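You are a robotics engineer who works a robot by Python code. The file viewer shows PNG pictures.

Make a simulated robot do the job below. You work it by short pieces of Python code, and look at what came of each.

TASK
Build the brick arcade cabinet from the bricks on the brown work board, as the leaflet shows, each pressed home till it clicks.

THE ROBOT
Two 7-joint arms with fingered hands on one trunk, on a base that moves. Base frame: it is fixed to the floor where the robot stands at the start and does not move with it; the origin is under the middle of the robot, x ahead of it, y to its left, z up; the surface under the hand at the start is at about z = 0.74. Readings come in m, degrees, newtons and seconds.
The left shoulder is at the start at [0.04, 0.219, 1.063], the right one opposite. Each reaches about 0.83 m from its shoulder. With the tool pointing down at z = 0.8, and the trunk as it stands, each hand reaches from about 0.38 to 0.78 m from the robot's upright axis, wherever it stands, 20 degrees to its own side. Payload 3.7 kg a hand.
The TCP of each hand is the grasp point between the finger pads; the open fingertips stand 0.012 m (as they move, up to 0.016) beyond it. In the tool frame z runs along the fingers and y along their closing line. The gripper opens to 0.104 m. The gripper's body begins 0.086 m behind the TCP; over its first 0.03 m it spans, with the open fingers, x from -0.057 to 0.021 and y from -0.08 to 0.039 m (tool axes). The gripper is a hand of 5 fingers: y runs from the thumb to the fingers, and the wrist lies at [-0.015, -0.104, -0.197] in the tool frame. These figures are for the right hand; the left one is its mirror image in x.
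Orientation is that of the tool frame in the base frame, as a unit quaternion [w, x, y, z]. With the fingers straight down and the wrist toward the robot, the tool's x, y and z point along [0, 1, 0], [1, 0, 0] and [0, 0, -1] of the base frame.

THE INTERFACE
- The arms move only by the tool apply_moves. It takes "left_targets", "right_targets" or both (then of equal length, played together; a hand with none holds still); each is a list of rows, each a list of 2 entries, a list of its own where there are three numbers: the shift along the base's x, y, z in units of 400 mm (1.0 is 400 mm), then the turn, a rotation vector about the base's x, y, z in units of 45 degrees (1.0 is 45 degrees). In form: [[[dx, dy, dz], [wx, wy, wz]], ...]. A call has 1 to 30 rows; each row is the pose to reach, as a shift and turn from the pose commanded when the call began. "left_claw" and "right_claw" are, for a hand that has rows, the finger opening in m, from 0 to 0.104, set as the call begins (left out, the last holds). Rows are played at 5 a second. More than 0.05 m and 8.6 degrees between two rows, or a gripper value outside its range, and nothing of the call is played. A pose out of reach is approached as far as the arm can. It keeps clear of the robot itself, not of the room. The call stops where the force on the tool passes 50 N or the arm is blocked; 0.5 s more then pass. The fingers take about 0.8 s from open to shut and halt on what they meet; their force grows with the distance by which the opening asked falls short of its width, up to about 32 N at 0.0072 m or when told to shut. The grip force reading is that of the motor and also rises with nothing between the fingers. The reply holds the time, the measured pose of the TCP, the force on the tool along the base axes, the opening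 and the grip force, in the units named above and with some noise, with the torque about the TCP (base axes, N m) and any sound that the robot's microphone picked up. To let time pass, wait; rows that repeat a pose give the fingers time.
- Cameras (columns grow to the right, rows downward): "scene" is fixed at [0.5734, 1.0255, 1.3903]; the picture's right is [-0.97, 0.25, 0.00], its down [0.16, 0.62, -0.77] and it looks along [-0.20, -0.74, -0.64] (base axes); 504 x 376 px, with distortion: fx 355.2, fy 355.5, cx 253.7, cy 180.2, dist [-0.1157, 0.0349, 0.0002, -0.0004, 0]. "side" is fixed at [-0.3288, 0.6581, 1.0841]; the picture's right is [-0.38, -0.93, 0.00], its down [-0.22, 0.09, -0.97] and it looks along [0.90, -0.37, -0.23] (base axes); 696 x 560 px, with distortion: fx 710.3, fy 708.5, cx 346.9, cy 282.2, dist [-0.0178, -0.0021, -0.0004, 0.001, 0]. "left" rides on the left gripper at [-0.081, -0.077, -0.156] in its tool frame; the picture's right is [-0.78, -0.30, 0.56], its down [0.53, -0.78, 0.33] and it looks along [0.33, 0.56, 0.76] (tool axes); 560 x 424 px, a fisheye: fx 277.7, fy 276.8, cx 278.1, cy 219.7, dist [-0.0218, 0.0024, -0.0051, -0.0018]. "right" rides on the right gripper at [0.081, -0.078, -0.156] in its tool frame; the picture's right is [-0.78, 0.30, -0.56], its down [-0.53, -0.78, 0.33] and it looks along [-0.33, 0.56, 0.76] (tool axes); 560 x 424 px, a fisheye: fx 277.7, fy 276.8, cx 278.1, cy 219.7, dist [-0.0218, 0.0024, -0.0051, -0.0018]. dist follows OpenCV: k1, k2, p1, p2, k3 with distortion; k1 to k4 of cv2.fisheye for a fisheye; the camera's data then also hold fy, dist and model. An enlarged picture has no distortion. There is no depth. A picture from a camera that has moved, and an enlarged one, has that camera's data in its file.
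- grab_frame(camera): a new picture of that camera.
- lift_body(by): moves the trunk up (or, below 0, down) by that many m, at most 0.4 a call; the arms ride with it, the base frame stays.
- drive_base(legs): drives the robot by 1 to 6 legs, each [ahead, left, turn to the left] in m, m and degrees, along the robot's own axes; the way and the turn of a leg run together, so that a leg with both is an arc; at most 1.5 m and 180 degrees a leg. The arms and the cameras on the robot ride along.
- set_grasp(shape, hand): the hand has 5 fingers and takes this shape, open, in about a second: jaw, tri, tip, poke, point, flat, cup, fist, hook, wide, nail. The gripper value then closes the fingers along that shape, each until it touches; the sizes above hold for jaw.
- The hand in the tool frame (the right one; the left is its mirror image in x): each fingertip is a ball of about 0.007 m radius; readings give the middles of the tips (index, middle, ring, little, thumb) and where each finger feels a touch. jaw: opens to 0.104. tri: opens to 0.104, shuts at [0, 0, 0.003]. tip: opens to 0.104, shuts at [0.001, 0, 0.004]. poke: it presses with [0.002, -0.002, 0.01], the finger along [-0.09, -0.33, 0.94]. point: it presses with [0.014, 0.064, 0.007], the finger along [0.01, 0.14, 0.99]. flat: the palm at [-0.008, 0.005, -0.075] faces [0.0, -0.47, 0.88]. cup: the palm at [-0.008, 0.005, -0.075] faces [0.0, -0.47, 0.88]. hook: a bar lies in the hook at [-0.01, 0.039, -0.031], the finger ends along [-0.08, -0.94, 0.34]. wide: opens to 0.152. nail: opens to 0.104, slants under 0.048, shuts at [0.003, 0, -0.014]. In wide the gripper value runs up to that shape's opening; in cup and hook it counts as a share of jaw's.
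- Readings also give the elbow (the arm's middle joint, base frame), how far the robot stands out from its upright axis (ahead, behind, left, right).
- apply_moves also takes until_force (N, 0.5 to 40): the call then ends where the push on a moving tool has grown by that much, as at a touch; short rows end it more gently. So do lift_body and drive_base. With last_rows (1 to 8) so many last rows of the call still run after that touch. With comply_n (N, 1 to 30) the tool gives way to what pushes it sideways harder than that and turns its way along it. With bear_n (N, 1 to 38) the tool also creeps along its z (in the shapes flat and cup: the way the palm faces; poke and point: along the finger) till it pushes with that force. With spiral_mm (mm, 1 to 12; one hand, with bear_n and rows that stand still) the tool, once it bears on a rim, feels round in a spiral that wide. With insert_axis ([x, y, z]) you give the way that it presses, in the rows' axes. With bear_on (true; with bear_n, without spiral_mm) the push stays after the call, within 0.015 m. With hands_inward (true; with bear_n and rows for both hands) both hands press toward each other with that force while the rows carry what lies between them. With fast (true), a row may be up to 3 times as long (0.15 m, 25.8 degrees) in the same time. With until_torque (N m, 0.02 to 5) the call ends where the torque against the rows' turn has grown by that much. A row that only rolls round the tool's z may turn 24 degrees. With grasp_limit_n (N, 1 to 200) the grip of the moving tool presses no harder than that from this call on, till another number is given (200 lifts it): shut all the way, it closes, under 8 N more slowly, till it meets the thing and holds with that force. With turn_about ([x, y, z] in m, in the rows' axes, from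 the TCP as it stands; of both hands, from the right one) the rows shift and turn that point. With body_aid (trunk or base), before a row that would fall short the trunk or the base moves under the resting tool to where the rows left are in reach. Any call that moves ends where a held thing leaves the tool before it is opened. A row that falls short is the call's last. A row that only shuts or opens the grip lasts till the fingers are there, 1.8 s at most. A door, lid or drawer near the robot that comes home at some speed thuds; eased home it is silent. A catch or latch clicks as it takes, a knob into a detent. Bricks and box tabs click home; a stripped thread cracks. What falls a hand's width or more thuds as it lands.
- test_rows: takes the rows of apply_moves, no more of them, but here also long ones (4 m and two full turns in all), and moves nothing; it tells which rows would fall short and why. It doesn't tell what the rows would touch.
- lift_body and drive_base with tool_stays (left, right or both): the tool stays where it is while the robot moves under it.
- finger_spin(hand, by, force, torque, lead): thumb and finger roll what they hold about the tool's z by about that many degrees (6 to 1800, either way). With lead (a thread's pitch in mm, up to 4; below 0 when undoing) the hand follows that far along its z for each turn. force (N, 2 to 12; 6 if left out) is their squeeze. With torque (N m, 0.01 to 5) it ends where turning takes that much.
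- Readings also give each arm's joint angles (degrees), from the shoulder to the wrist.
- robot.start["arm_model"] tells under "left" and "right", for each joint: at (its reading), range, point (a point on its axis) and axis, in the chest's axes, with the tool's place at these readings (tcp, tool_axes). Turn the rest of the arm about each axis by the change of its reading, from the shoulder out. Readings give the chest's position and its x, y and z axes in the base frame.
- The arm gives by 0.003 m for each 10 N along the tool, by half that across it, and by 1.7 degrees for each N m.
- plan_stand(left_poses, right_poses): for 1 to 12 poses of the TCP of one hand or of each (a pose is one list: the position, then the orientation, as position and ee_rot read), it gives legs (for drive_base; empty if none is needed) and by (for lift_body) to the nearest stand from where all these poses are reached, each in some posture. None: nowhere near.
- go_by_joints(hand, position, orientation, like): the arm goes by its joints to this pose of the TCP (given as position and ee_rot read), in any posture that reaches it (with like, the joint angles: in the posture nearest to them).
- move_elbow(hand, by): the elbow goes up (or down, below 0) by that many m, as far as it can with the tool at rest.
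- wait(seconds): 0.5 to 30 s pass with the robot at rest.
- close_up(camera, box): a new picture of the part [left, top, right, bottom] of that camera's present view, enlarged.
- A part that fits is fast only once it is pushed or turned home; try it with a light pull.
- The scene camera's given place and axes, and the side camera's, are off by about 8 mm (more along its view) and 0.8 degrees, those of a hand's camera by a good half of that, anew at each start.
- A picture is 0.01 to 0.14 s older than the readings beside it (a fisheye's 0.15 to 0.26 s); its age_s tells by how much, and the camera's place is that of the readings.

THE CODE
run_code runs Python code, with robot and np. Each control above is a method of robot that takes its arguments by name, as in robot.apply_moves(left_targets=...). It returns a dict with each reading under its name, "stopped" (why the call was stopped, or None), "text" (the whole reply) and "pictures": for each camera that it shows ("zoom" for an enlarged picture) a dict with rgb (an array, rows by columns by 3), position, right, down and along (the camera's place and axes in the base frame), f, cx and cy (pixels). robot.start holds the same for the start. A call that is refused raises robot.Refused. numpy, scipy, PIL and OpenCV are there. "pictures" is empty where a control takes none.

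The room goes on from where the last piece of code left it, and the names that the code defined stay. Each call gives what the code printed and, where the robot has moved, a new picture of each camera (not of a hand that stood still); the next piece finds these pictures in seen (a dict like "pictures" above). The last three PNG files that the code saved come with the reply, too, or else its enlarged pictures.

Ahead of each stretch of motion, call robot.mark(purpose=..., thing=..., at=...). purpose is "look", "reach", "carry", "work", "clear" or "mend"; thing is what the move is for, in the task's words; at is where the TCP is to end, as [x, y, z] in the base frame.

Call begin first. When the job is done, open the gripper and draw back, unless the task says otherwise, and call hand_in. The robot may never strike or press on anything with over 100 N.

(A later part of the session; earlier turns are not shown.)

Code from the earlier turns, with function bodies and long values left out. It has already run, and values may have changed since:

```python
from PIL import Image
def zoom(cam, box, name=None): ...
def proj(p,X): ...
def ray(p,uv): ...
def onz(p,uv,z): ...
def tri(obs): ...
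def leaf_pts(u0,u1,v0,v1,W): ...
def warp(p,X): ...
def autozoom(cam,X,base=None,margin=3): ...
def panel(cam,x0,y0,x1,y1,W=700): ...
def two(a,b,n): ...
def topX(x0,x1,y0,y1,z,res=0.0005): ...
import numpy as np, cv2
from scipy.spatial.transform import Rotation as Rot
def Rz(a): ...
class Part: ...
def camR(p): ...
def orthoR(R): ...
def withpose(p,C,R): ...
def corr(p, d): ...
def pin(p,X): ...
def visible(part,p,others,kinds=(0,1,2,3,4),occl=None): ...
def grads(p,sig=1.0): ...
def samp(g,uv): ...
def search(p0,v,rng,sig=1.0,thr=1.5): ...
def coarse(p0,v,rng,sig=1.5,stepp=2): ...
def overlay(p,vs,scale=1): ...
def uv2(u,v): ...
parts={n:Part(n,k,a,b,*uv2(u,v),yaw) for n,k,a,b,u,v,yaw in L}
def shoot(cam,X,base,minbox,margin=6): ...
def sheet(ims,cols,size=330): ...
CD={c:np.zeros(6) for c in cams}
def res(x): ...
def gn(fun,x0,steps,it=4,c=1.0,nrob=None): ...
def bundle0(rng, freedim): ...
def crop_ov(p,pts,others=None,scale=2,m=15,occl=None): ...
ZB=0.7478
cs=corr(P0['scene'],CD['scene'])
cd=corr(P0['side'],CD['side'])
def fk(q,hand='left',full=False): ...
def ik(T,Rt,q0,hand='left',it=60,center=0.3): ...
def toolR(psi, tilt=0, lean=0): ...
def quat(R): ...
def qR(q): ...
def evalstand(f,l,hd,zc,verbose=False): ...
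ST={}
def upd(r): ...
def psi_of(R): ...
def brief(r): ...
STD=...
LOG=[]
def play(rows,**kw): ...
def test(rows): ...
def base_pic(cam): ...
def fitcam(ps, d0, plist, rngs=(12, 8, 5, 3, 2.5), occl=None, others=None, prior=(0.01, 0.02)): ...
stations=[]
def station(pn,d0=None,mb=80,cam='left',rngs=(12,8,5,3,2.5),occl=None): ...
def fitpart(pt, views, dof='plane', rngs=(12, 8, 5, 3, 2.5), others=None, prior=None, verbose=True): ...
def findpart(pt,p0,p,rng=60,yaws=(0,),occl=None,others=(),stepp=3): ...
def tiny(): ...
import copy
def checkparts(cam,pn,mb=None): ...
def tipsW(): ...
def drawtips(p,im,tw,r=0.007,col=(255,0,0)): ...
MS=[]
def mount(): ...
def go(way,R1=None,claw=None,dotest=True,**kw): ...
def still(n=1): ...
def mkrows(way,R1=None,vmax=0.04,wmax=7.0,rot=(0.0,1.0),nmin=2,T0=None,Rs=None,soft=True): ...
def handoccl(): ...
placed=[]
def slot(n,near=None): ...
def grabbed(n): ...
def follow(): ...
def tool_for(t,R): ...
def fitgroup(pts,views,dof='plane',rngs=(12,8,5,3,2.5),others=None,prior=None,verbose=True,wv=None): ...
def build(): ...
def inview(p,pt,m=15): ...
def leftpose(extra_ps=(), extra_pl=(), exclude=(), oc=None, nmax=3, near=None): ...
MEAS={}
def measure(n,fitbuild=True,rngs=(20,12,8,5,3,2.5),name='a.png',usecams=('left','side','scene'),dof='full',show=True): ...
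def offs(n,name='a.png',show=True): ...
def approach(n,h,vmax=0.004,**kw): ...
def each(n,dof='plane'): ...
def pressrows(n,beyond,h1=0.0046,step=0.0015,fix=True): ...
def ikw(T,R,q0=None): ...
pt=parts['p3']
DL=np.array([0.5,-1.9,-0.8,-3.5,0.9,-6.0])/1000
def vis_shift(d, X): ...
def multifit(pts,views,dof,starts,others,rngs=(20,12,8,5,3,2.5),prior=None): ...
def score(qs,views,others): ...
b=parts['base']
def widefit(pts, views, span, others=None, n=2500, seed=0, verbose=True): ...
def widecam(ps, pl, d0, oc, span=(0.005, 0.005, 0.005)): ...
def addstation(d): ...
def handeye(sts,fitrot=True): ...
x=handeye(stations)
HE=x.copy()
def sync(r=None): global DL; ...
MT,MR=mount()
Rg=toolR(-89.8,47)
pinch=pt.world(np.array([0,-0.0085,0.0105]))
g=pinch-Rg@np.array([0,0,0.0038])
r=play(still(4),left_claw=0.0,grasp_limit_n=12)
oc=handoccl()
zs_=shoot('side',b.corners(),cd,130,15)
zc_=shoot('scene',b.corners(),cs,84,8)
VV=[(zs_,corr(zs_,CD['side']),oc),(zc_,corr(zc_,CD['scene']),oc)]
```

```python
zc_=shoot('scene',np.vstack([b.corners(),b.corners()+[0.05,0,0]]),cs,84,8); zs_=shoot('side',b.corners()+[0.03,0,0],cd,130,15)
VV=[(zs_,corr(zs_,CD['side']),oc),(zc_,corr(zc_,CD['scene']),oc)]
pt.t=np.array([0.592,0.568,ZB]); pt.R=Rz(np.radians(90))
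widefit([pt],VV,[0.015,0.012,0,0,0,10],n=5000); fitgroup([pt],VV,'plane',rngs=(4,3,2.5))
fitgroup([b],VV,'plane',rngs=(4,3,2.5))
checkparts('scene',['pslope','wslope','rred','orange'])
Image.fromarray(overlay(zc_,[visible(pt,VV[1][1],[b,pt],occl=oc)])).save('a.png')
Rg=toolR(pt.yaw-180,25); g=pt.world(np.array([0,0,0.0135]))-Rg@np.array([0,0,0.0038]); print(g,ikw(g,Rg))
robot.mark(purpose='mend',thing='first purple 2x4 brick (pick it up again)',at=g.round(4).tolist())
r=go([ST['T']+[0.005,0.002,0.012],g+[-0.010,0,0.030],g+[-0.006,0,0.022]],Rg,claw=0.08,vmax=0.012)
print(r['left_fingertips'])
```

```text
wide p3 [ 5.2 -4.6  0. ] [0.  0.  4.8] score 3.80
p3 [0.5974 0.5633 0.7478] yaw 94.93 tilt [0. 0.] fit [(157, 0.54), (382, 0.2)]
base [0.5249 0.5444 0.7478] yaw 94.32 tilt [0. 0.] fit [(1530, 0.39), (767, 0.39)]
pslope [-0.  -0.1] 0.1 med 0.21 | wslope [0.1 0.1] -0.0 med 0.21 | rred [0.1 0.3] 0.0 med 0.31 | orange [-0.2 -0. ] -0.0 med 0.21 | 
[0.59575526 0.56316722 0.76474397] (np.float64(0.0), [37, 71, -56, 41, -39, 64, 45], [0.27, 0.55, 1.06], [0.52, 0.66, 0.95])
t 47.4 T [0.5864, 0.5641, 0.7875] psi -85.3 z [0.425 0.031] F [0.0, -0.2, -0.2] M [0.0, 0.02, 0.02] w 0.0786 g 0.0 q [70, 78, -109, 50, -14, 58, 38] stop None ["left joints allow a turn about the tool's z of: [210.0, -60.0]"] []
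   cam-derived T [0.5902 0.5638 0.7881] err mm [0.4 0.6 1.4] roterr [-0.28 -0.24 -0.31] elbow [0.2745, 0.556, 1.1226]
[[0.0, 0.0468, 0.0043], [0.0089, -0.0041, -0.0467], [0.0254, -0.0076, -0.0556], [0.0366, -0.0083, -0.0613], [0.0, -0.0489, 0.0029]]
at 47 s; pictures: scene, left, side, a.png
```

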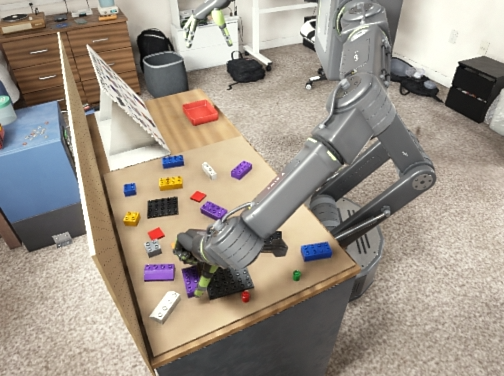

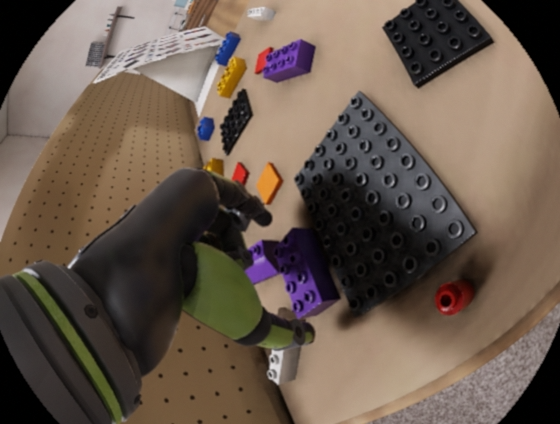

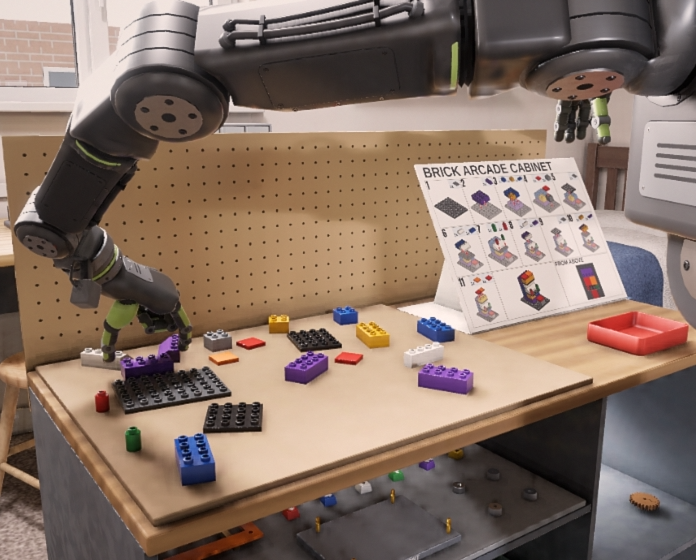

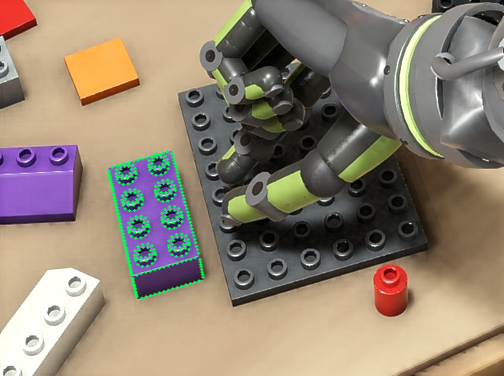

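```python
src11=r'''
def touches(n,r=None):
    r=r or LOG[-1]; pt=parts[n]
    print('tips in part frame mm',(((tipsW()[[0,4]]-pt.t)@pt.R)*1000).round(1).tolist(),'touch',[((ST['T']+ST['R']@np.array(t_)-pt.t)@pt.R*1000).round(1).tolist() for t_ in r.get('left_touch',[]) if t_ is not None])
def views(X,oc,cams=('left','side','scene'),d=None,ml=14):
    out=[]
    for c in cams:
        if c=='left': z=shoot('left',X,corr(ST['pic'],DL),80,ml); dd=DL if d is None else d
        elif c=='side': z=shoot('side',X,cd,116,8); dd=CD['side']
        else: z=shoot('scene',X,cs,84,5); dd=CD['scene']
        if z is not None: out.append((z,corr(z,dd),oc))
    return out
def showv(V,pts,name='a.png',size=480,tips=True,m=60):
    ims=[]
    for z,zz,oc in V:
        vs=[visible(q,zz,parts.values(),occl=oc) for q in pts]; uv=pin(zz,np.vstack([q.corners() for q in pts]))
        im=overlay(z,vs)
        if tips: im=drawtips(zz,im,tipsW()[[0,4]])
        lo=np.maximum(uv.min(0)-m,0).astype(int); hi=(uv.max(0)+m).astype(int); im=im[lo[1]:hi[1],lo[0]:hi[0]]
        sc=size/max(im.shape[:2]); ims.append(cv2.resize(im,None,fx=sc,fy=sc,interpolation=cv2.INTER_CUBIC))
    H=max(i.shape[0] for i in ims)
    Image.fromarray(np.hstack([np.pad(i,((0,H-i.shape[0]),(0,4),(0,0))) for i in ims])).save(name)
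'''
open('tv.py','w').write(src11); exec(src11)
r=go([g+[-0.001,0,0.008],g],Rg,vmax=0.008)
r=play(still(3),left_claw=0.0,grasp_limit_n=14); sync(r); print(r['left_fingertips'])
oc=handoccl(); V=views(pt.corners(),oc)
widefit([pt],V,[0.004,0.004,0.001,2,2,5]); fitgroup([pt],V,'full',rngs=(4,3,2.5)); touches('p3'); showv(V,[pt])
```

```text
t 48.9 T [0.5933, 0.5638, 0.7627] psi -84.9 z [0.417 0.036] F [0.1, -0.4, -0.4] M [-0.01, -0.01, 0.04] w 0.0786 g 0.1 q [65, 73, -108, 43, -10, 59, 35] stop None ["left joints allow a turn about the tool's z of: [210.0, -60.0]"] []
   cam-derived T [0.5953 0.5645 0.764 ] err mm [-0.5  1.3 -0.7] roterr [-0.08  0.37  0.27] elbow [0.2899, 0.5488, 1.1018]
t 50.6 T [0.5929, 0.5636, 0.7631] psi -84.9 z [0.417 0.036] F [-1.4, -1.1, 5.5] M [-0.04, 0.0, -0.03] w 0.0542 g 14.5 q [65, 73, -108, 43, -9, 60, 35] stop None ["left joints allow a turn about the tool's z of: [210.0, -60.0]"] [('left_mean force', [-0.25, -0.09, 1.59])]
[[-0.0004, 0.0306, 0.0035], [0.0091, -0.0036, -0.0472], [0.0252, -0.0066, -0.0556], [0.0366, -0.0083, -0.0613], [-0.0001, -0.039, 0.0024]]
wide p3 [ 2.2  2.7 -0. ] [-0.2  0.2 -0.3] score 3.71
p3 [0.5996 0.5659 0.7478] yaw 94.78 tilt [0.3 0.1] fit [(148, 0.83), (261, 0.3), (235, 0.24)]
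tips in part frame mm [[-31.9, 3.6, 13.3], [37.7, 4.3, 14.5]] touch []
at 51 s; pictures: scene, left, side, a.png
```

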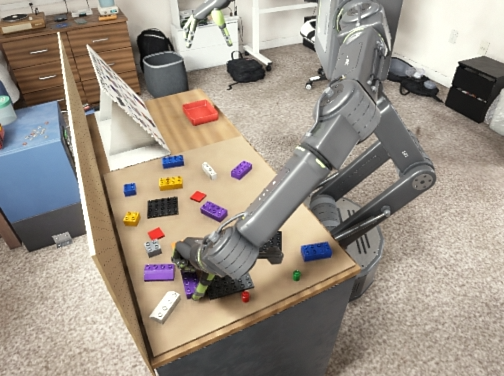

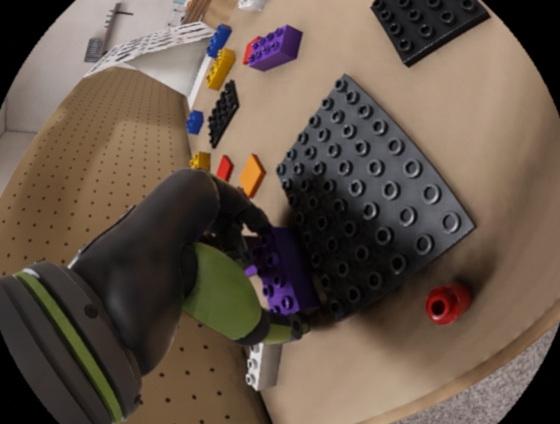

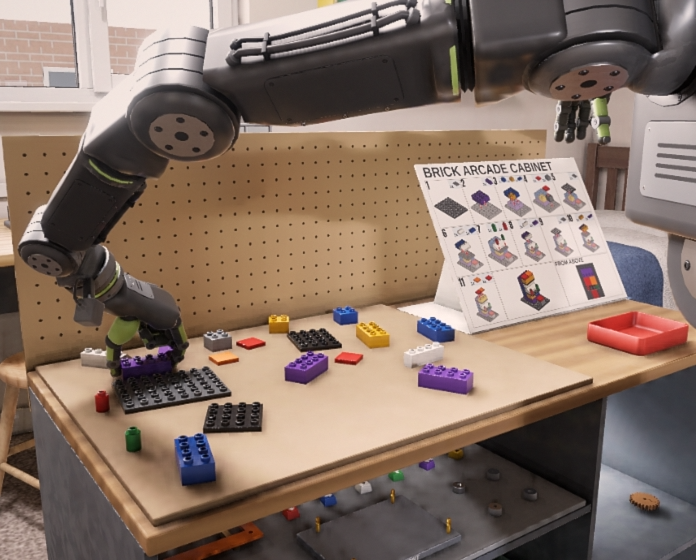

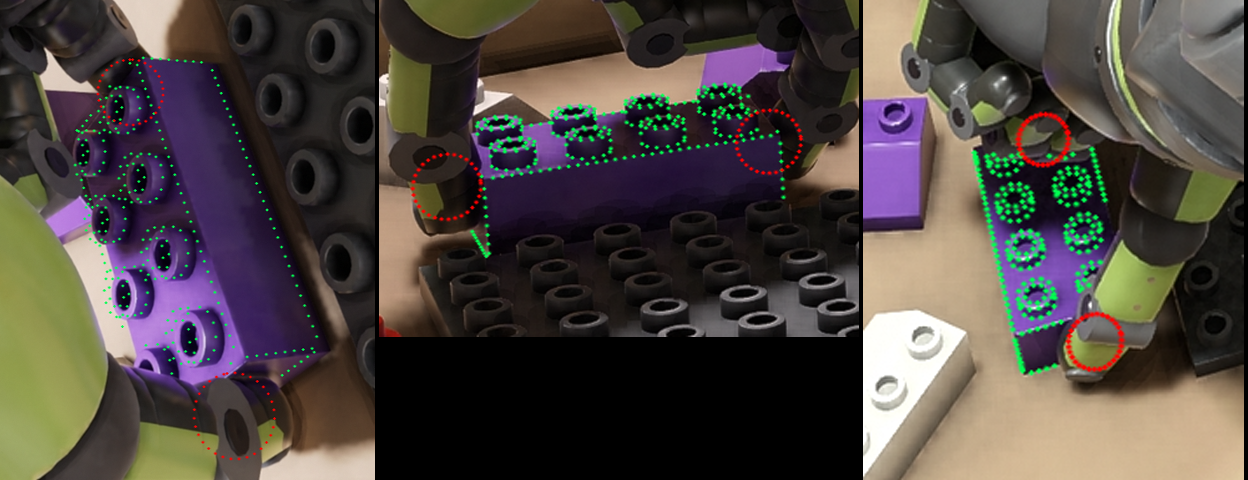

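```python
src12=r'''
def go(way,R1=None,claw=None,dotest=True,settle=0,**kw):
    rk={k:kw.pop(k) for k in('vmax','wmax','rot','nmin','soft') if k in kw}
    rows=mkrows(way,R1,**rk); rows=rows+[rows[-1]]*min(settle,30-len(rows))
    if dotest:
        t=robot.test_rows(left_targets=rows)['text']
        if not t.startswith('every row is in reach'): raise RuntimeError('NOT PLAYED '+t)
    if claw is not None: kw['left_claw']=claw
    r=play(rows,**kw); sync(r)
    print('   T',np.round(ST['T'],4),'err mm',np.round((ST['T']-way[-1])*1000,1),'roterr',None if R1 is None else np.round(np.degrees(Rot.from_matrix(ST['R']@R1.T).as_rotvec()),2),'elbow',r['left_elbow'])
    if r['stopped'] and 'until_force' not in kw: raise RuntimeError('stopped: '+str(r['stopped']))
    return r
def brief(r):
    known=('clock','left_','right_','trunk travel','robot x','stands out','chest ','left joints allow')
    extra=[l for l in r['text'].split('\n') if not l.startswith(known)]
    print('t',r['clock'],'F',r.get('left_mean force',r['left_force']),r['left_force'],'M',r['left_wrist_torque'],'w',r['left_grip_width'],'g',r['left_gripper_force'],'q',np.round(r['left_joint angles']).astype(int).tolist(),r['stopped'] or '',extra or '',[ (k,r[k]) for k in r if k.startswith('left_') and k not in STD+['left_mean force']] or '')
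def measure(n,span=(0.004,0.004,0.003,5,5,5),bspan=0.004,name='a.png',usecams=('left','side','scene'),dof='full',show=True,ride=False):
    oc=handoccl(); pt=parts[n]; bd=[q for q in build() if q is not pt]; cor=np.vstack([q.corners() for q in bd]+[pt.corners()])
    zs_=shoot('side',cor,cd,116,8); zc_=shoot('scene',cor,cs,84,5)
    VF=[(zs_,corr(zs_,CD['side']),oc),(zc_,corr(zc_,CD['scene']),oc)]
    b=parts['base']; o=b.t.copy(); oR=b.R.copy(); oy=b.yaw
    if bspan: widefit(bd,VF,[bspan,bspan,0,0,0,bspan*700],verbose=False,n=2000 if bspan<0.006 else 6000)
    m=fitgroup(bd,VF,'plane',rngs=(3,2.5),verbose=False)
    print('base',b.t[:2].round(4),'yaw %.2f'%b.yaw,'moved',np.round((b.t-o)[:2]*1000,1),round(b.yaw-oy,1),'med %.2f'%m)
    if ride: dR=b.R@oR.T; pt.t=b.t+dR@(pt.t-o); pt.R=dR@pt.R
    ds,_,_=fitcam([zs_],CD['side'],[bd],(3,2.5),occl=oc,prior=(0.0001,0.0001)); dc,_,_=fitcam([zc_],CD['scene'],[bd],(3,2.5),occl=oc,prior=(0.0001,0.0001))
    V=dict(side=(zs_,corr(zs_,ds),oc),scene=(zc_,corr(zc_,dc),oc))
    if 'left' in usecams:
        bp=corr(ST['pic'],DL); zb=shoot('left',cor,bp,90,2); zl=shoot('left',pt.corners(),bp,80,14)
        d=widecam([zb],[bd],DL,oc,span=(0.003,0.003,0.003))
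        d,med,k=fitcam([zb,zl],d,[bd,bd],(4,3,2.5),occl=oc,prior=(0.0007,0.0012))
        print('left cam shift',np.round((d-DL)[:3]@camR(ST['pic'])*1000,1),'med %.2f'%med)
        V['left']=(zl,corr(zl,d),oc); MEAS['d']=d
    VV=[V[c] for c in usecams]
    if span is not None: widefit([pt],VV,span if pt.kind!='round' else list(span[:5])+[0],n=4000,verbose=False)
    fitgroup([pt],VV,dof,rngs=(4,3,2.5),prior=[0.003]*3+[0.08]*3)
    MEAS.update(V=V,oc=oc)
    if show: showv(VV,[pt],name,tips=False)
    return offs(n,show=False)
'''
open('m2.py','w').write(src12); exec(src12)
grabbed('p3'); t,R=slot('p3',near=pt.R); Tt,Rt=tool_for(t,R)
robot.mark(purpose='carry',thing='first purple 2x4 brick',at=Tt.round(4).tolist())
H=Tt+[0,0,0.013]; T0=ST['T'].copy()
r=go([T0+[-0.002,0,0.02],H+[0.012,0,0.007],H],Rt,vmax=0.02,settle=1); follow()
e,er=measure('p3'); touches('p3')
```

```text
t 52.7 F [-0.5, 0.1, -0.8] [-0.5, 0.1, -0.8] M [0.01, 0.0, 0.0] w 0.0499 g 13.9 q [68, 88, -109, 66, -16, 51, 37]   [('left_touch', [[-0.0003, 0.0287, 0.0041], None, None, None, [0.0002, -0.0345, 0.0026]])]
   T [0.5353 0.5582 0.7825] err mm [ 0.5 -1.6 -1.4] roterr [ 0.24 -0.15 -0.1 ] elbow [0.2272, 0.581, 1.1402]
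base [0.5249 0.5443] yaw 94.34 moved [-0. -0.] 0.0 med 0.37
left cam shift [2.4 0.4 0.4] med 0.38
p3 [0.5409 0.5612 0.7659] yaw 94.85 tilt [-0.9 -0.3] fit [(175, 1.19), (276, 0.69), (277, 0.36)]
OFFSET from its place (cols,back,up) mm [ 1.28 -0.43 11.72] turn deg [ 0.26 -0.95  0.51]
tips in part frame mm [[-32.5, 3.8, 12.7], [34.1, 4.3, 13.1]] touch [[-31.1, 4.3, 12.8], [32.1, 4.2, 14.4]]
at 53 s; pictures: scene, left, side, a.png
```

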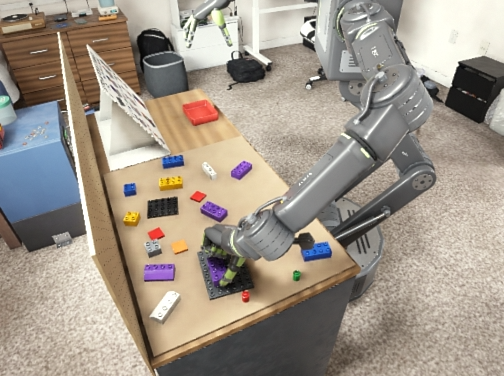

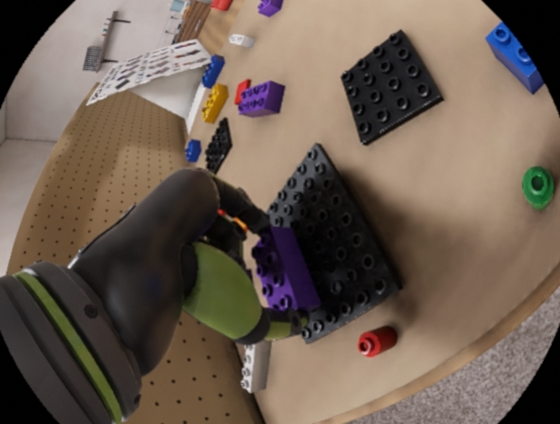

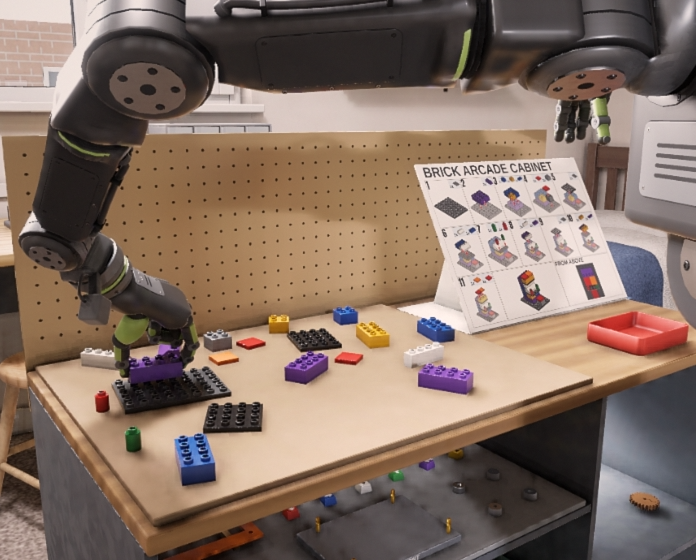

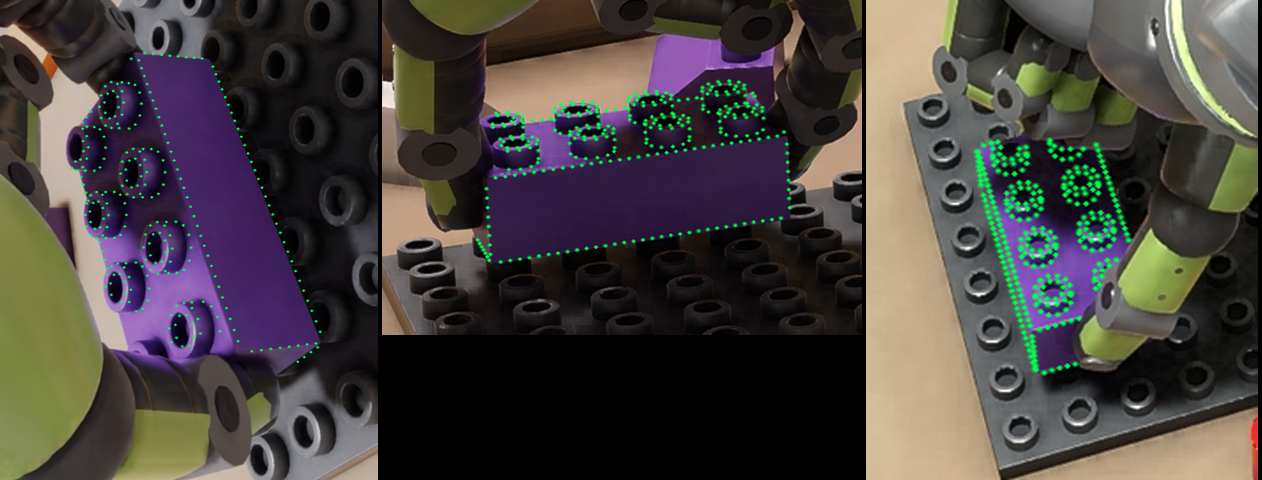

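```python
def each(n,dof='full',cams=('left','side','scene')):
    for c in cams:
        q=copy.deepcopy(parts[n]); print(c,MEAS['V'][c][0]['age_s'],end=' '); fitgroup([q],[MEAS['V'][c]],dof,rngs=(8,5,4,3,2.5),others=build(),prior=[0.002]*3+[0.1]*3)
each('p3')
fitgroup([pt],[MEAS['V']['side'],MEAS['V']['scene']],'full',rngs=(6,4,3,2.5)); offs('p3',show=False)
print(MEAS['d']*1000,DL*1000)
tiny()
```

```text
left 0.212 p3 [0.5409 0.5611 0.7663] yaw 94.75 tilt [ 0.1 -0.6] fit [(248, 0.5)]
side 0.043 p3 [0.5406 0.5611 0.7657] yaw 94.49 tilt [-0.3 -0.5] fit [(287, 0.34)]
scene 0.031 p3 [0.5405 0.5612 0.766 ] yaw 94.62 tilt [ 0.  -0.4] fit [(279, 0.27)]
p3 [0.5406 0.5611 0.7657] yaw 94.58 tilt [-0.2 -0.5] fit [(288, 0.33), (279, 0.29)]
OFFSET from its place (cols,back,up) mm [ 0.93 -0.46 11.51] turn deg [ 0.52 -0.27  0.25]
[-1.56597024  1.92582404 -0.24834548 -3.84670162  0.35274633 -6.12967579] [-0.13767736  0.27919902 -1.44024738 -3.98824095  0.9019529  -4.86903256]
at 53 s; pictures: z.png
```

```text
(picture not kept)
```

```python
src13=r'''
def setrows(n,hend,h1=0.0062,step=0.0012):
    grabbed(n); t,R=slot(n,near=parts[n].R); Tt,Rt=tool_for(t,R)
    d=Tt-ST['T']; rv=np.degrees(Rot.from_matrix(Rt@ST['R'].T).as_rotvec())/45
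    h0=-d[2]; h1=min(h1,h0)
    rows=[[[d[0]*u/0.4,d[1]*u/0.4,-(h0-h1)*w/0.4],(rv*u).tolist()] for u,w in((0.5,0.25),(0.95,0.65),(1,1.0))]
    m=int(np.ceil((h1-hend)/step))
    for i in range(1,m+1): rows.append([[d[0]/0.4,d[1]/0.4,(-(h0-h1)-(h1-hend)*i/m)/0.4],rv.tolist()])
    return rows,Tt
def atslot(n,h=0.002):
    parts[n].t,parts[n].R=slot(n,near=parts[n].R); parts[n].t=parts[n].t+[0,0,h]
'''
open('sr.py','w').write(src13); exec(src13)
rows,Tt=setrows('p3',-0.0005)
r=play(rows,until_force=5); sync(r); print(ST['T']-Tt)
atslot('p3',0.0025)
e,er=measure('p3',span=(0.002,0.002,0.0025,4,4,3),usecams=('side','scene')); touches('p3')
```

```text
t 54.8 F [-3.9, -0.1, 8.8] [-3.9, -0.1, 8.8] M [0.04, 0.04, 0.01] w 0.05 g 14.4 q [66, 86, -109, 63, -13, 52, 34]   
[-0.0012329   0.00124643  0.00151485]
base [0.5255 0.5446] yaw 94.53 moved [0.6 0.3] 0.2 med 0.38
p3 [0.54   0.5618 0.7574] yaw 94.38 tilt [0.7 0.3] fit [(290, 0.3), (276, 0.32)]
OFFSET from its place (cols,back,up) mm [-0.19 -0.05  3.24] turn deg [-0.28  0.71 -0.16]
tips in part frame mm [[-31.7, 4.8, 11.7], [35.5, 5.7, 12.4]] touch []
at 55 s; pictures: scene, left, side, a.png
```

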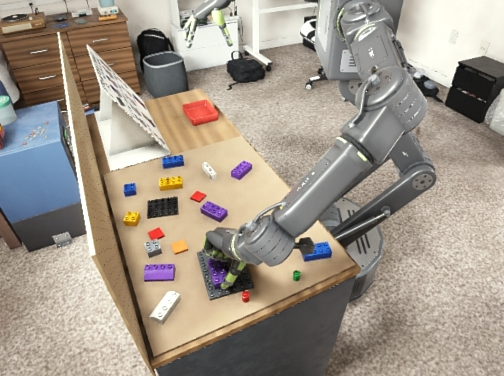

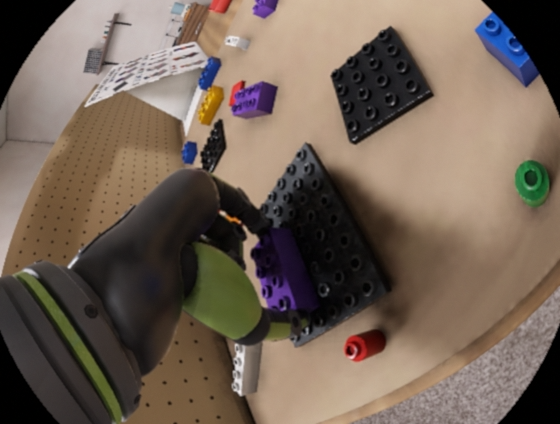

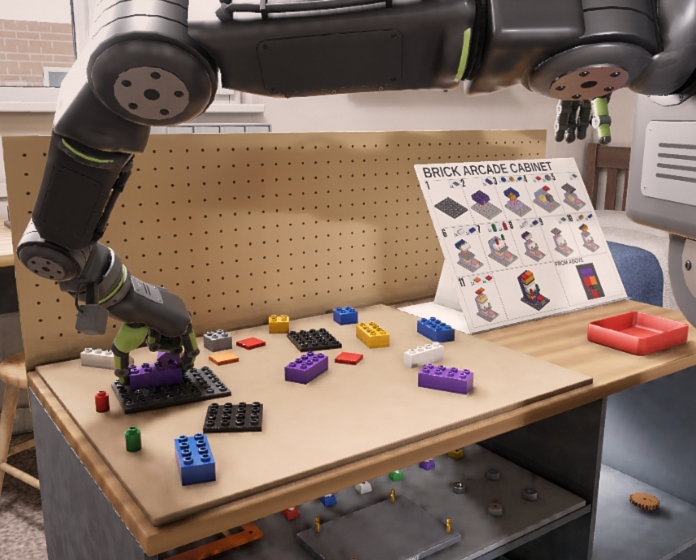

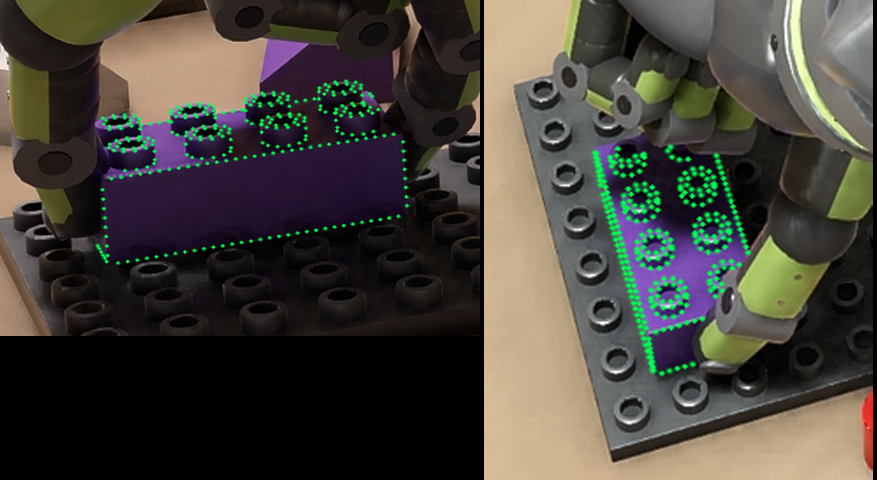

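```python
t,R=slot('p3',near=pt.R)
robot.mark(purpose='work',thing='first purple 2x4 brick (press home)',at=(t+[0,0,0.034]).round(4).tolist())
r=play([[[-0.0005/0.4,0,0.002/0.4],[0,0,0]]]); sync(r)
Rp=toolR(parts['base'].yaw-180,0); T0=ST['T'].copy()
rows=[[[0,0,0.0005/0.4],[0,0,0]]]+mkrows([T0+[0,0,0.012],t+[0,0,0.047]],Rp,vmax=0.012,rot=(0.3,1),soft=False)
test(rows); r=play(rows,left_claw=0.076); sync(r)
e,er=measure('p3',span=(0.002,0.002,0.0025,4,4,3),usecams=('side','scene'),ride=True)
```

```text
t 55.2 F [-2.4, -0.3, 5.0] [-2.4, -0.3, 5.0] M [0.04, 0.01, 0.03] w 0.05 g 14.5 q [66, 86, -109, 64, -13, 52, 34]   
7 rows: every row is in reach
left fingertips at the last pose, as now bent (base frame): [[0.542, 0.532, 0.794], [0.548, 0.564, 0.857], [0.564, 0.567, 0.863], [0.575, 0.57, 0.868], [0.536, 0.598, 0.795]]
t 58.1 F [0.1, 0.5, 0.8] [0.1, 0.5, 0.8] M [0.01, 0.01, 0.01] w 0.075 g 0.1 q [73, 71, -108, 37, -29, 81, 60]   
base [0.5275 0.5432] yaw 94.33 moved [ 2.1 -1.4] -0.2 med 0.33
p3 [0.5434 0.5603 0.7569] yaw 94.30 tilt [0.9 0.3] fit [(340, 0.38), (127, 1.09)]
OFFSET from its place (cols,back,up) mm [ 1.08 -0.18  2.75] turn deg [-0.18  0.93 -0.03]
at 58 s; pictures: scene, left, side, a.png
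```

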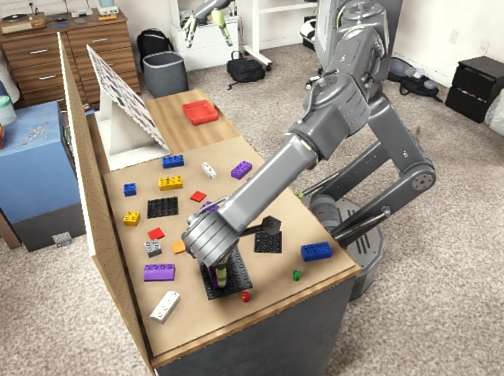

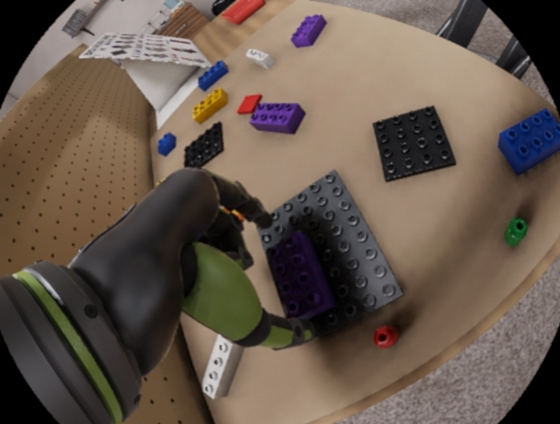

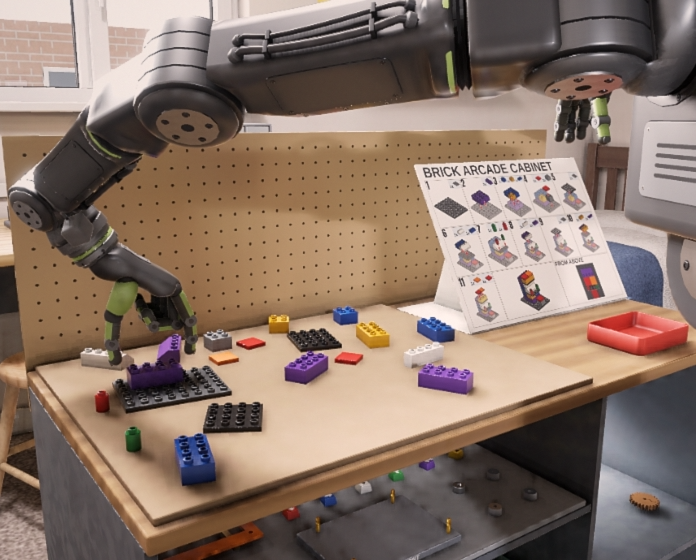

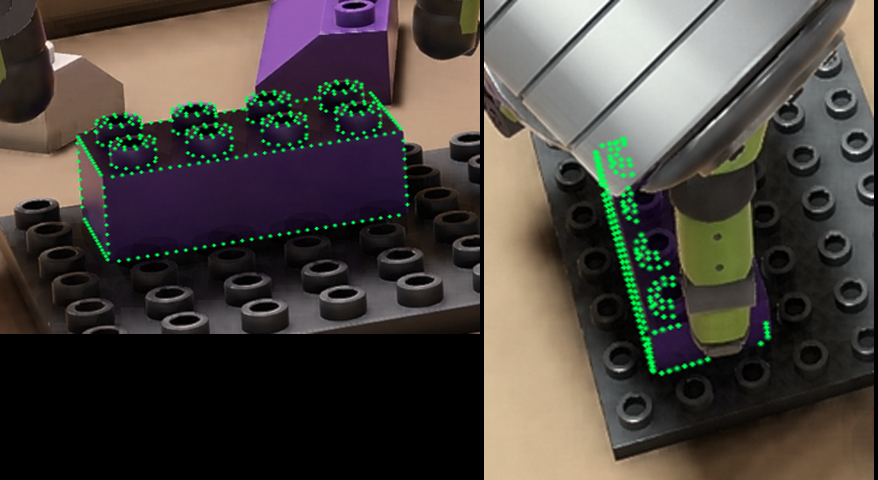

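```python
atslot('p3',0.003)
e,er=measure('p3',span=(0.002,0.002,0.0025,4,4,3),usecams=('side','left'),ride=True); print(ST['T'])
```

```text
base [0.5275 0.5432] yaw 94.33 moved [0. 0.] 0.0 med 0.33
left cam shift [ 2.9 -0.9 -0.7] med 0.38
p3 [0.5424 0.5604 0.7573] yaw 94.29 tilt [1.  0.3] fit [(340, 0.38), (334, 0.59)]
OFFSET from its place (cols,back,up) mm [ 0.12 -0.03  3.07] turn deg [-0.18  1.06 -0.05]
[0.54086731 0.56172153 0.79978525]
at 58 s; pictures: a.png
```

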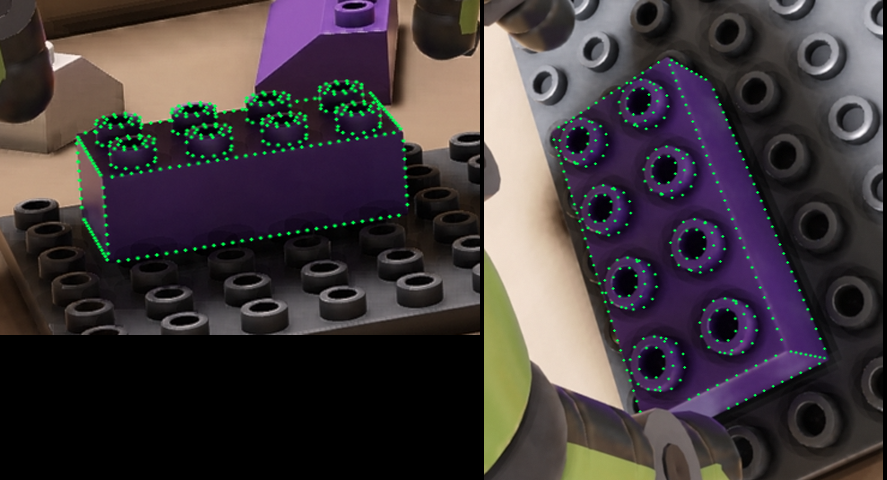

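```python
addstation(MEAS['d'])
dxy=pt.t[:2]-(ST['T'][:2]+np.array([0.0029,-0.0009]))
r=play([[[dxy[0]/0.4,dxy[1]/0.4,0],[0,0,0]]],left_claw=0.0); sync(r); print(r['left_fingertips'],ST['T'])
rows=[[[0,0,-0.002*i/0.4],[0,0,0]] for i in range(1,10)]
r=play(rows,until_force=13); sync(r); print(ST['T'],r['left_fingertips'])
e,er=measure('p3',span=(0.001,0.001,0.003,4,4,2),usecams=('side','left'),ride=True)
```

```text
t 58.8 F [-0.6, -0.1, 0.3] [-0.6, -0.1, 0.3] M [-0.03, 0.01, 0.02] w 0.0612 g 0.1 q [73, 71, -108, 38, -29, 81, 60]   
[[-0.0007, 0.0381, 0.0038], [0.0091, -0.0044, -0.0466], [0.0257, -0.007, -0.0558], [0.0368, -0.0079, -0.0617], [0.0003, -0.0376, 0.0023]] [0.540081   0.56094158 0.79871581]
t 61.2 F [1.6, 1.9, 7.8] [1.6, 1.9, 7.8] M [0.06, 0.04, 0.0] w 0.0005 g 0.1 q [70, 69, -108, 34, -27, 81, 58]   [('left_touch', [[-0.0039, 0.0053, 0.009], None, None, None, [0.0016, -0.0124, 0.0093]])]
[0.53998695 0.56328024 0.78677104] [[-0.0019, 0.0036, 0.0038], [0.0091, -0.0044, -0.0466], [0.0243, -0.0076, -0.0552], [0.0366, -0.0084, -0.0618], [-0.0001, -0.0105, 0.0029]]
base [0.527 0.543] yaw 93.22 moved [-0.6 -0.2] -1.1 med 0.33
left cam shift [ 3.8 -3.1  2.4] med 0.88
p3 [0.5446 0.5597 0.7541] yaw 93.38 tilt [-2.6 -0.2] fit [(216, 0.42), (112, 0.84)]
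OFFSET from its place (cols,back,up) mm [ 2.59 -0.37 -0.06] turn deg [ 0.08 -2.57  0.16]
at 61 s; pictures: scene, left, side, a.png
```

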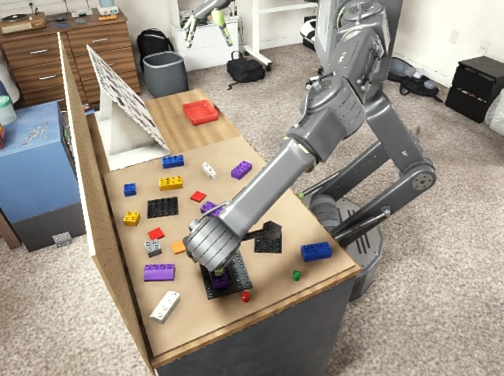

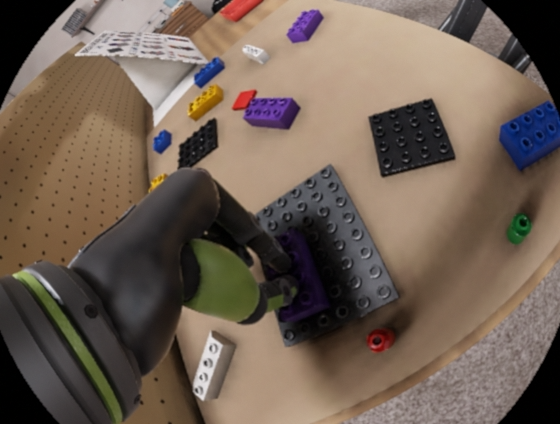

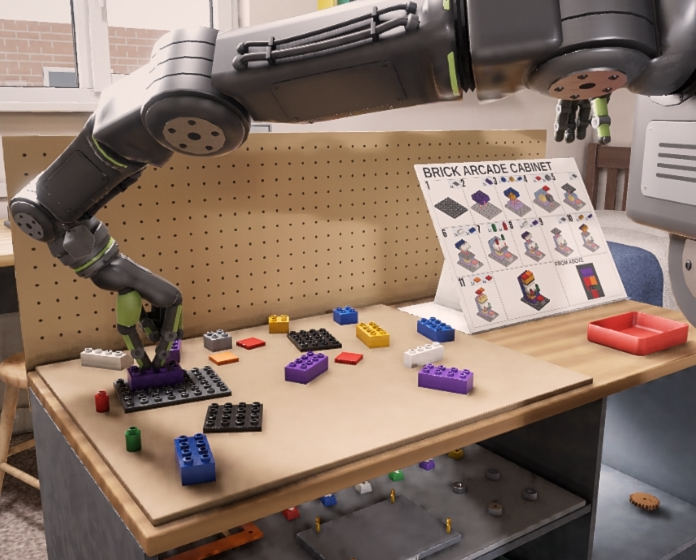

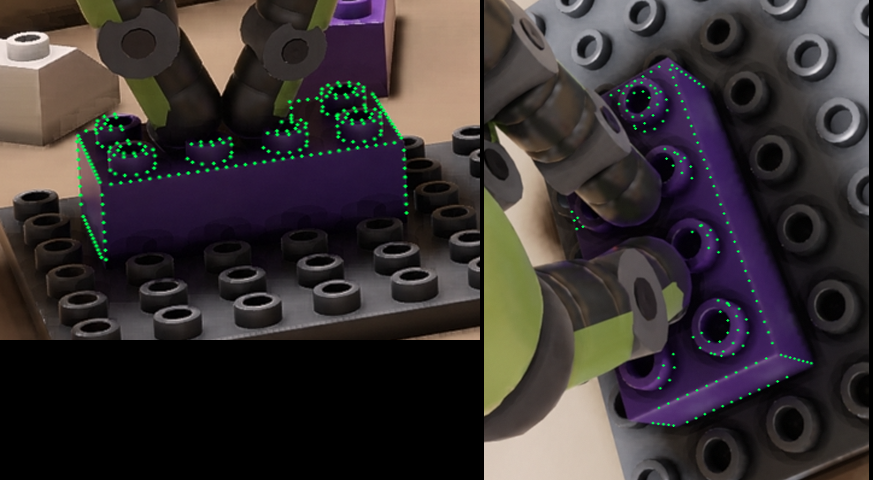

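```python
exec(open('ms.py').read().split('def build()')[0].replace("'xy':[0,1]}","'xy':[0,1],'ztilt':[2,3,4],'z':[2]}"))
def seat(n,cams=('side',),bspan=0.004,name='a.png',show=True):
    atslot(n,0.0015)
    return measure(n,span=(0,0,0.003,3,3,0),bspan=bspan,usecams=cams,ride=True,dof='ztilt',name=name,show=show)
seat('p3',show=False)
rows=[[[0,0,-0.0015*i/0.4],[0,0,0]] for i in range(1,8)]
r=play(rows,until_force=17); sync(r); print(ST['T'],r['left_fingertips'])
seat('p3')
```

```text
base [0.527  0.5431] yaw 93.22 moved [-0.  0.] -0.0 med 0.32
p3 [0.5424 0.5599 0.7548] yaw 93.22 tilt [-2.4 -0.1] fit [(227, 0.31)]
OFFSET from its place (cols,back,up) mm [ 0.39 -0.    0.66] turn deg [-0.01 -2.38  0.  ]
t 62.6 F [-0.7, -0.7, 5.0] [-0.7, -0.7, 5.0] M [0.0, -0.05, 0.04] w 0.0 g 14.0 q [69, 69, -108, 34, -27, 81, 58] stopped in row 5 (left hand): the force on the tool changed by as much as was asked; the commanded pose now lies on the row's line, as far along as the tool got ['heard: click', "stopped in row 5 (left hand): the force on the tool changed by as much as was asked; the commanded pose now lies on the row's line, as far along as the tool got"] 
[0.54020327 0.56113966 0.78414597] [[-0.0044, -0.0083, -0.0013], [0.0088, -0.0033, -0.0557], [0.0251, -0.0056, -0.0643], [0.0365, -0.0064, -0.069], [0.0045, 0.0052, -0.0015]]
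base [0.527 0.543] yaw 89.53 moved [-0. -0.] -3.7 med 1.00
p3 [0.5431 0.5596 0.7532] yaw 89.56 tilt [-0.2 -4.3] fit [(161, 0.8)]
OFFSET from its place (cols,back,up) mm [ 0.03  0.71 -0.99] turn deg [ 4.32 -0.16  0.02]
at 63 s; pictures: scene, side, a.png
```

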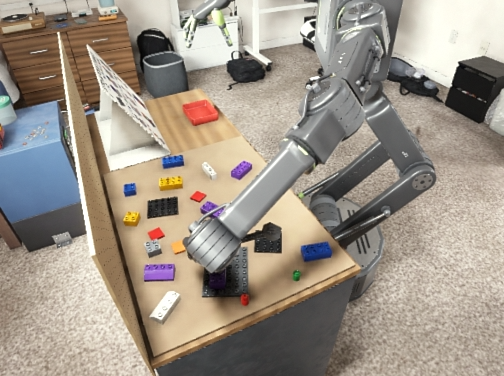

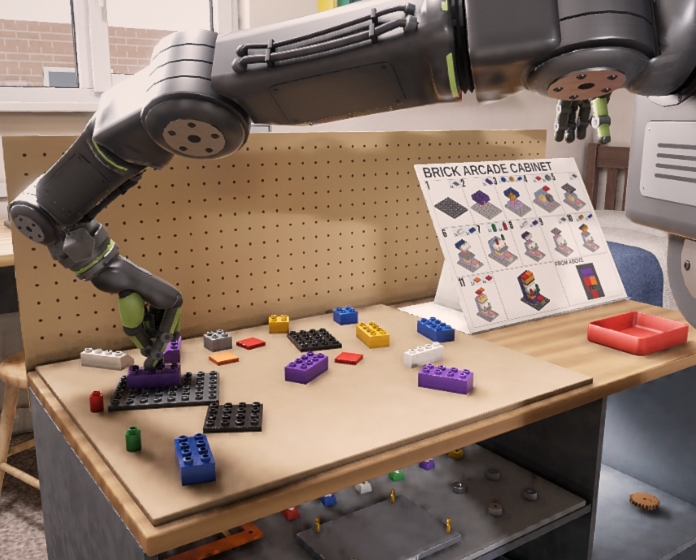

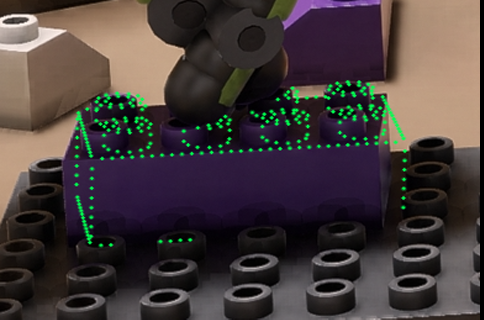

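```python
placed.append('p3'); atslot('p3',0)
def relock():
    for n in placed: atslot(n,0)
def findbuild(span=0.01,yaw=12,oc=None,n=8000,show=True):
    oc=oc or handoccl(); bd=build(); b=parts['base']; o=b.t.copy(); oy=b.yaw
    cor=np.vstack([q.corners() for q in bd])
    zs_=shoot('side',cor,cd,116,18); zc_=shoot('scene',cor,cs,84,10)
    VF=[(zs_,corr(zs_,CD['side']),oc),(zc_,corr(zc_,CD['scene']),oc)]
    widefit(bd,VF,[span,span,0,0,0,yaw],n=n,verbose=False); widefit(bd,VF,[0.002,0.002,0,0,0,2],n=1500,verbose=False)
    m=fitgroup(bd,VF,'plane',rngs=(3,2.5),verbose=False)
    print('base',b.t[:2].round(4),'yaw %.2f'%b.yaw,'moved',np.round((b.t-o)[:2]*1000,1),round(b.yaw-oy,1),'med %.2f'%m)
    if show: showv(VF,bd,tips=False,size=600,m=50)
    return VF
def refind(n,span=0.01,yaw=10,oc=None,cams=('side','scene'),d=None):
    oc=oc or handoccl(); q=parts[n]; o=q.t.copy(); oy=q.yaw
    V=views(q.corners(),oc,cams,d=d,ml=25)
    widefit([q],V,[span,span,0,0,0,0 if q.kind=='round' else yaw],n=3000,verbose=False); fitgroup([q],V,'plane',rngs=(4,3,2.5))
    print('   moved',np.round((q.t-o)[:2]*1000,1),round(q.yaw-oy,1)); return V
b.R=Rz(np.radians(82)); relock()
VF=findbuild(0.012,10); refind('rred'); refind('k44',0.004,4)
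q=copy.deepcopy(parts['p3']); fitgroup([q],VF[:1],'ztilt',rngs=(4,3,2.5),others=[b]); print((q.t-parts['p3'].t)*1000)
```

```text
base [0.5215 0.5489] yaw 77.19 moved [-5.4  5.9] -4.8 med 0.36
rred [0.4983 0.6334 0.7478] yaw 0.00 tilt [0. 0.] fit [(77, 0.63), (82, 0.44)]
   moved [2.6 6.3] 0.0
k44 [0.4102 0.4912 0.7478] yaw -17.25 tilt [0. 0.] fit [(596, 0.33), (514, 0.36)]
   moved [0. 0.] -0.0
p3 [0.5406 0.561  0.7542] yaw 77.19 tilt [0.5 0. ] fit [(259, 0.39)]
[-0.08499872 -0.00488168 -0.00150356]
at 63 s; pictures: a.png
```

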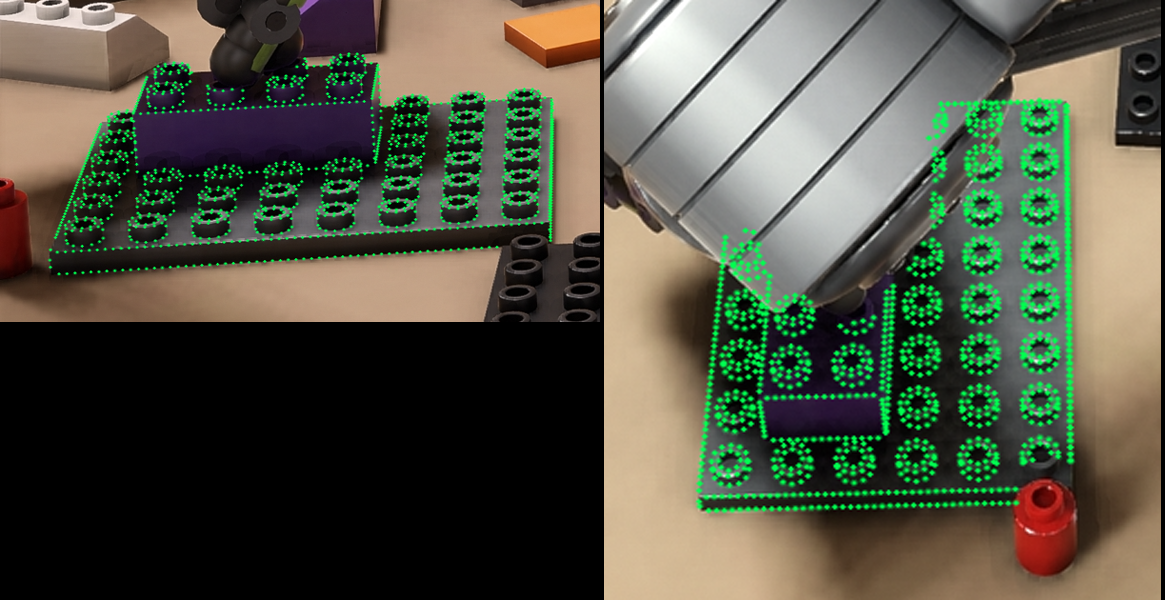

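```python
src14=r'''
def grasp_pose(n,psi,h,tilt=0,dy=0.0025,loc=(0,0)):
    q=parts[n]; Rg=toolR(psi,tilt)
    return q.world(np.array([loc[0],loc[1],h]))-Rg@np.array([0,-dy,0.0035]),Rg
def snap_psi(n,psi,mod=90):
    y=parts[n].yaw
    return psi if parts[n].kind=='round' else y+round((psi-y)/mod)*mod
def look(n,span=0.006,yaw=5,name='a.png'):
    # from the hover: the hand camera's pose against other still parts, then the part itself
    oc=handoccl(); q=parts[n]; o=q.t.copy(); oy=q.yaw
    VF=views(q.corners(),oc,('side','scene')); 
    q2=copy.deepcopy(q); oth=[p for p in parts.values() if p is not q]
    try:
        m=fitgroup([q2],VF,'plane',rngs=(6,4,3,2.5),others=oth,verbose=False); print('fixed cams: moved',np.round((q2.t-o)[:2]*1000,1),round(q2.yaw-oy,1),'med %.2f'%m)
    except Exception as e: print('fixed cams fail',e)
    VL=views(q.corners(),oc,('left',),ml=22); q3=copy.deepcopy(q)
    widefit([q3],VL,[span,span,0.003,0,0,0 if q.kind=='round' else yaw],others=oth,n=4000,verbose=False)
    m=fitgroup([q3],VL,'xyzyaw',rngs=(4,3,2.5),others=oth,verbose=False,prior=[0.01,0.01,0.0005,1,1,1])
    print('hand cam: part seen at',np.round((q3.t-o)*1000,1),round(q3.yaw-oy,1),'med %.2f'%m)
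    keep=parts[n]; parts[n]=q3; showv(VL,[q3],name,size=420,m=110); parts[n]=keep
    return q3.t-o,q3.yaw-oy
'''
open('gp.py','w').write(src14); exec(src14)
HE=handeye(stations); sync()
robot.mark(purpose='clear',thing='first purple 2x4 brick',at=(ST['T']+[0,0,0.016]).round(4).tolist())
r=go([ST['T']+[0,0,0.016]],None,vmax=0.012,soft=False)
g,Rg=grasp_pose('p1',snap_psi('p1',-48),0.0155)
robot.mark(purpose='reach',thing='second purple 2x4 brick',at=g.round(4).tolist())
r=go([ST['T']+[-0.002,-0.025,0.015],g+[0.002,0.03,0.042],g+[0,0,0.024]],Rg,claw=0.078,settle=1)
dv,dyaw=look('p1')
```

```text
mount [-1.1  0.6 -3.7 -3.4  0.9 -4.6] world [ 2.5 -1.4 -1.8  0.2 -0.2  0.8]
[[-1.1  0.7  0.   0.5  0.3 -0.2]
 [ 0.7  0.2 -1.5  0.6  0.2 -0.5]
 [ 0.1 -0.5  1.4  0.6 -0.9 -0.3]
 [ 0.6 -1.2 -0.7 -0.5  1.3  1.1]
 [-0.5  0.8  0.9 -0.4  0.3 -0.2]]
t 63.8 F [0.6, -0.9, 1.0] [0.6, -0.9, 1.0] M [0.04, -0.02, -0.02] w 0.0 g 14.2 q [72, 72, -108, 39, -30, 80, 60]   
   T [0.5416 0.5595 0.7956] err mm [ 0.1  0.1 -1.6] roterr None elbow [0.303, 0.541, 1.1151]
t 66.5 F [0.0, -0.1, 0.7] [0.0, -0.1, 0.7] M [-0.01, 0.03, 0.03] w 0.0759 g 0.1 q [77, 86, -109, 104, -79, 25, 150]   
   T [0.5176 0.3655 0.7904] err mm [-2.   0.7 -0.4] roterr [-0.24 -0.13 -0.16] elbow [0.2325, 0.577, 1.1422]
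fixed cams: moved [-0.1 -0.1] 0.1 med 0.41
hand cam: part seen at [-0.9  1.6 -0.5] 0.0 med 0.39
at 67 s; pictures: scene, left, side, a.png
```

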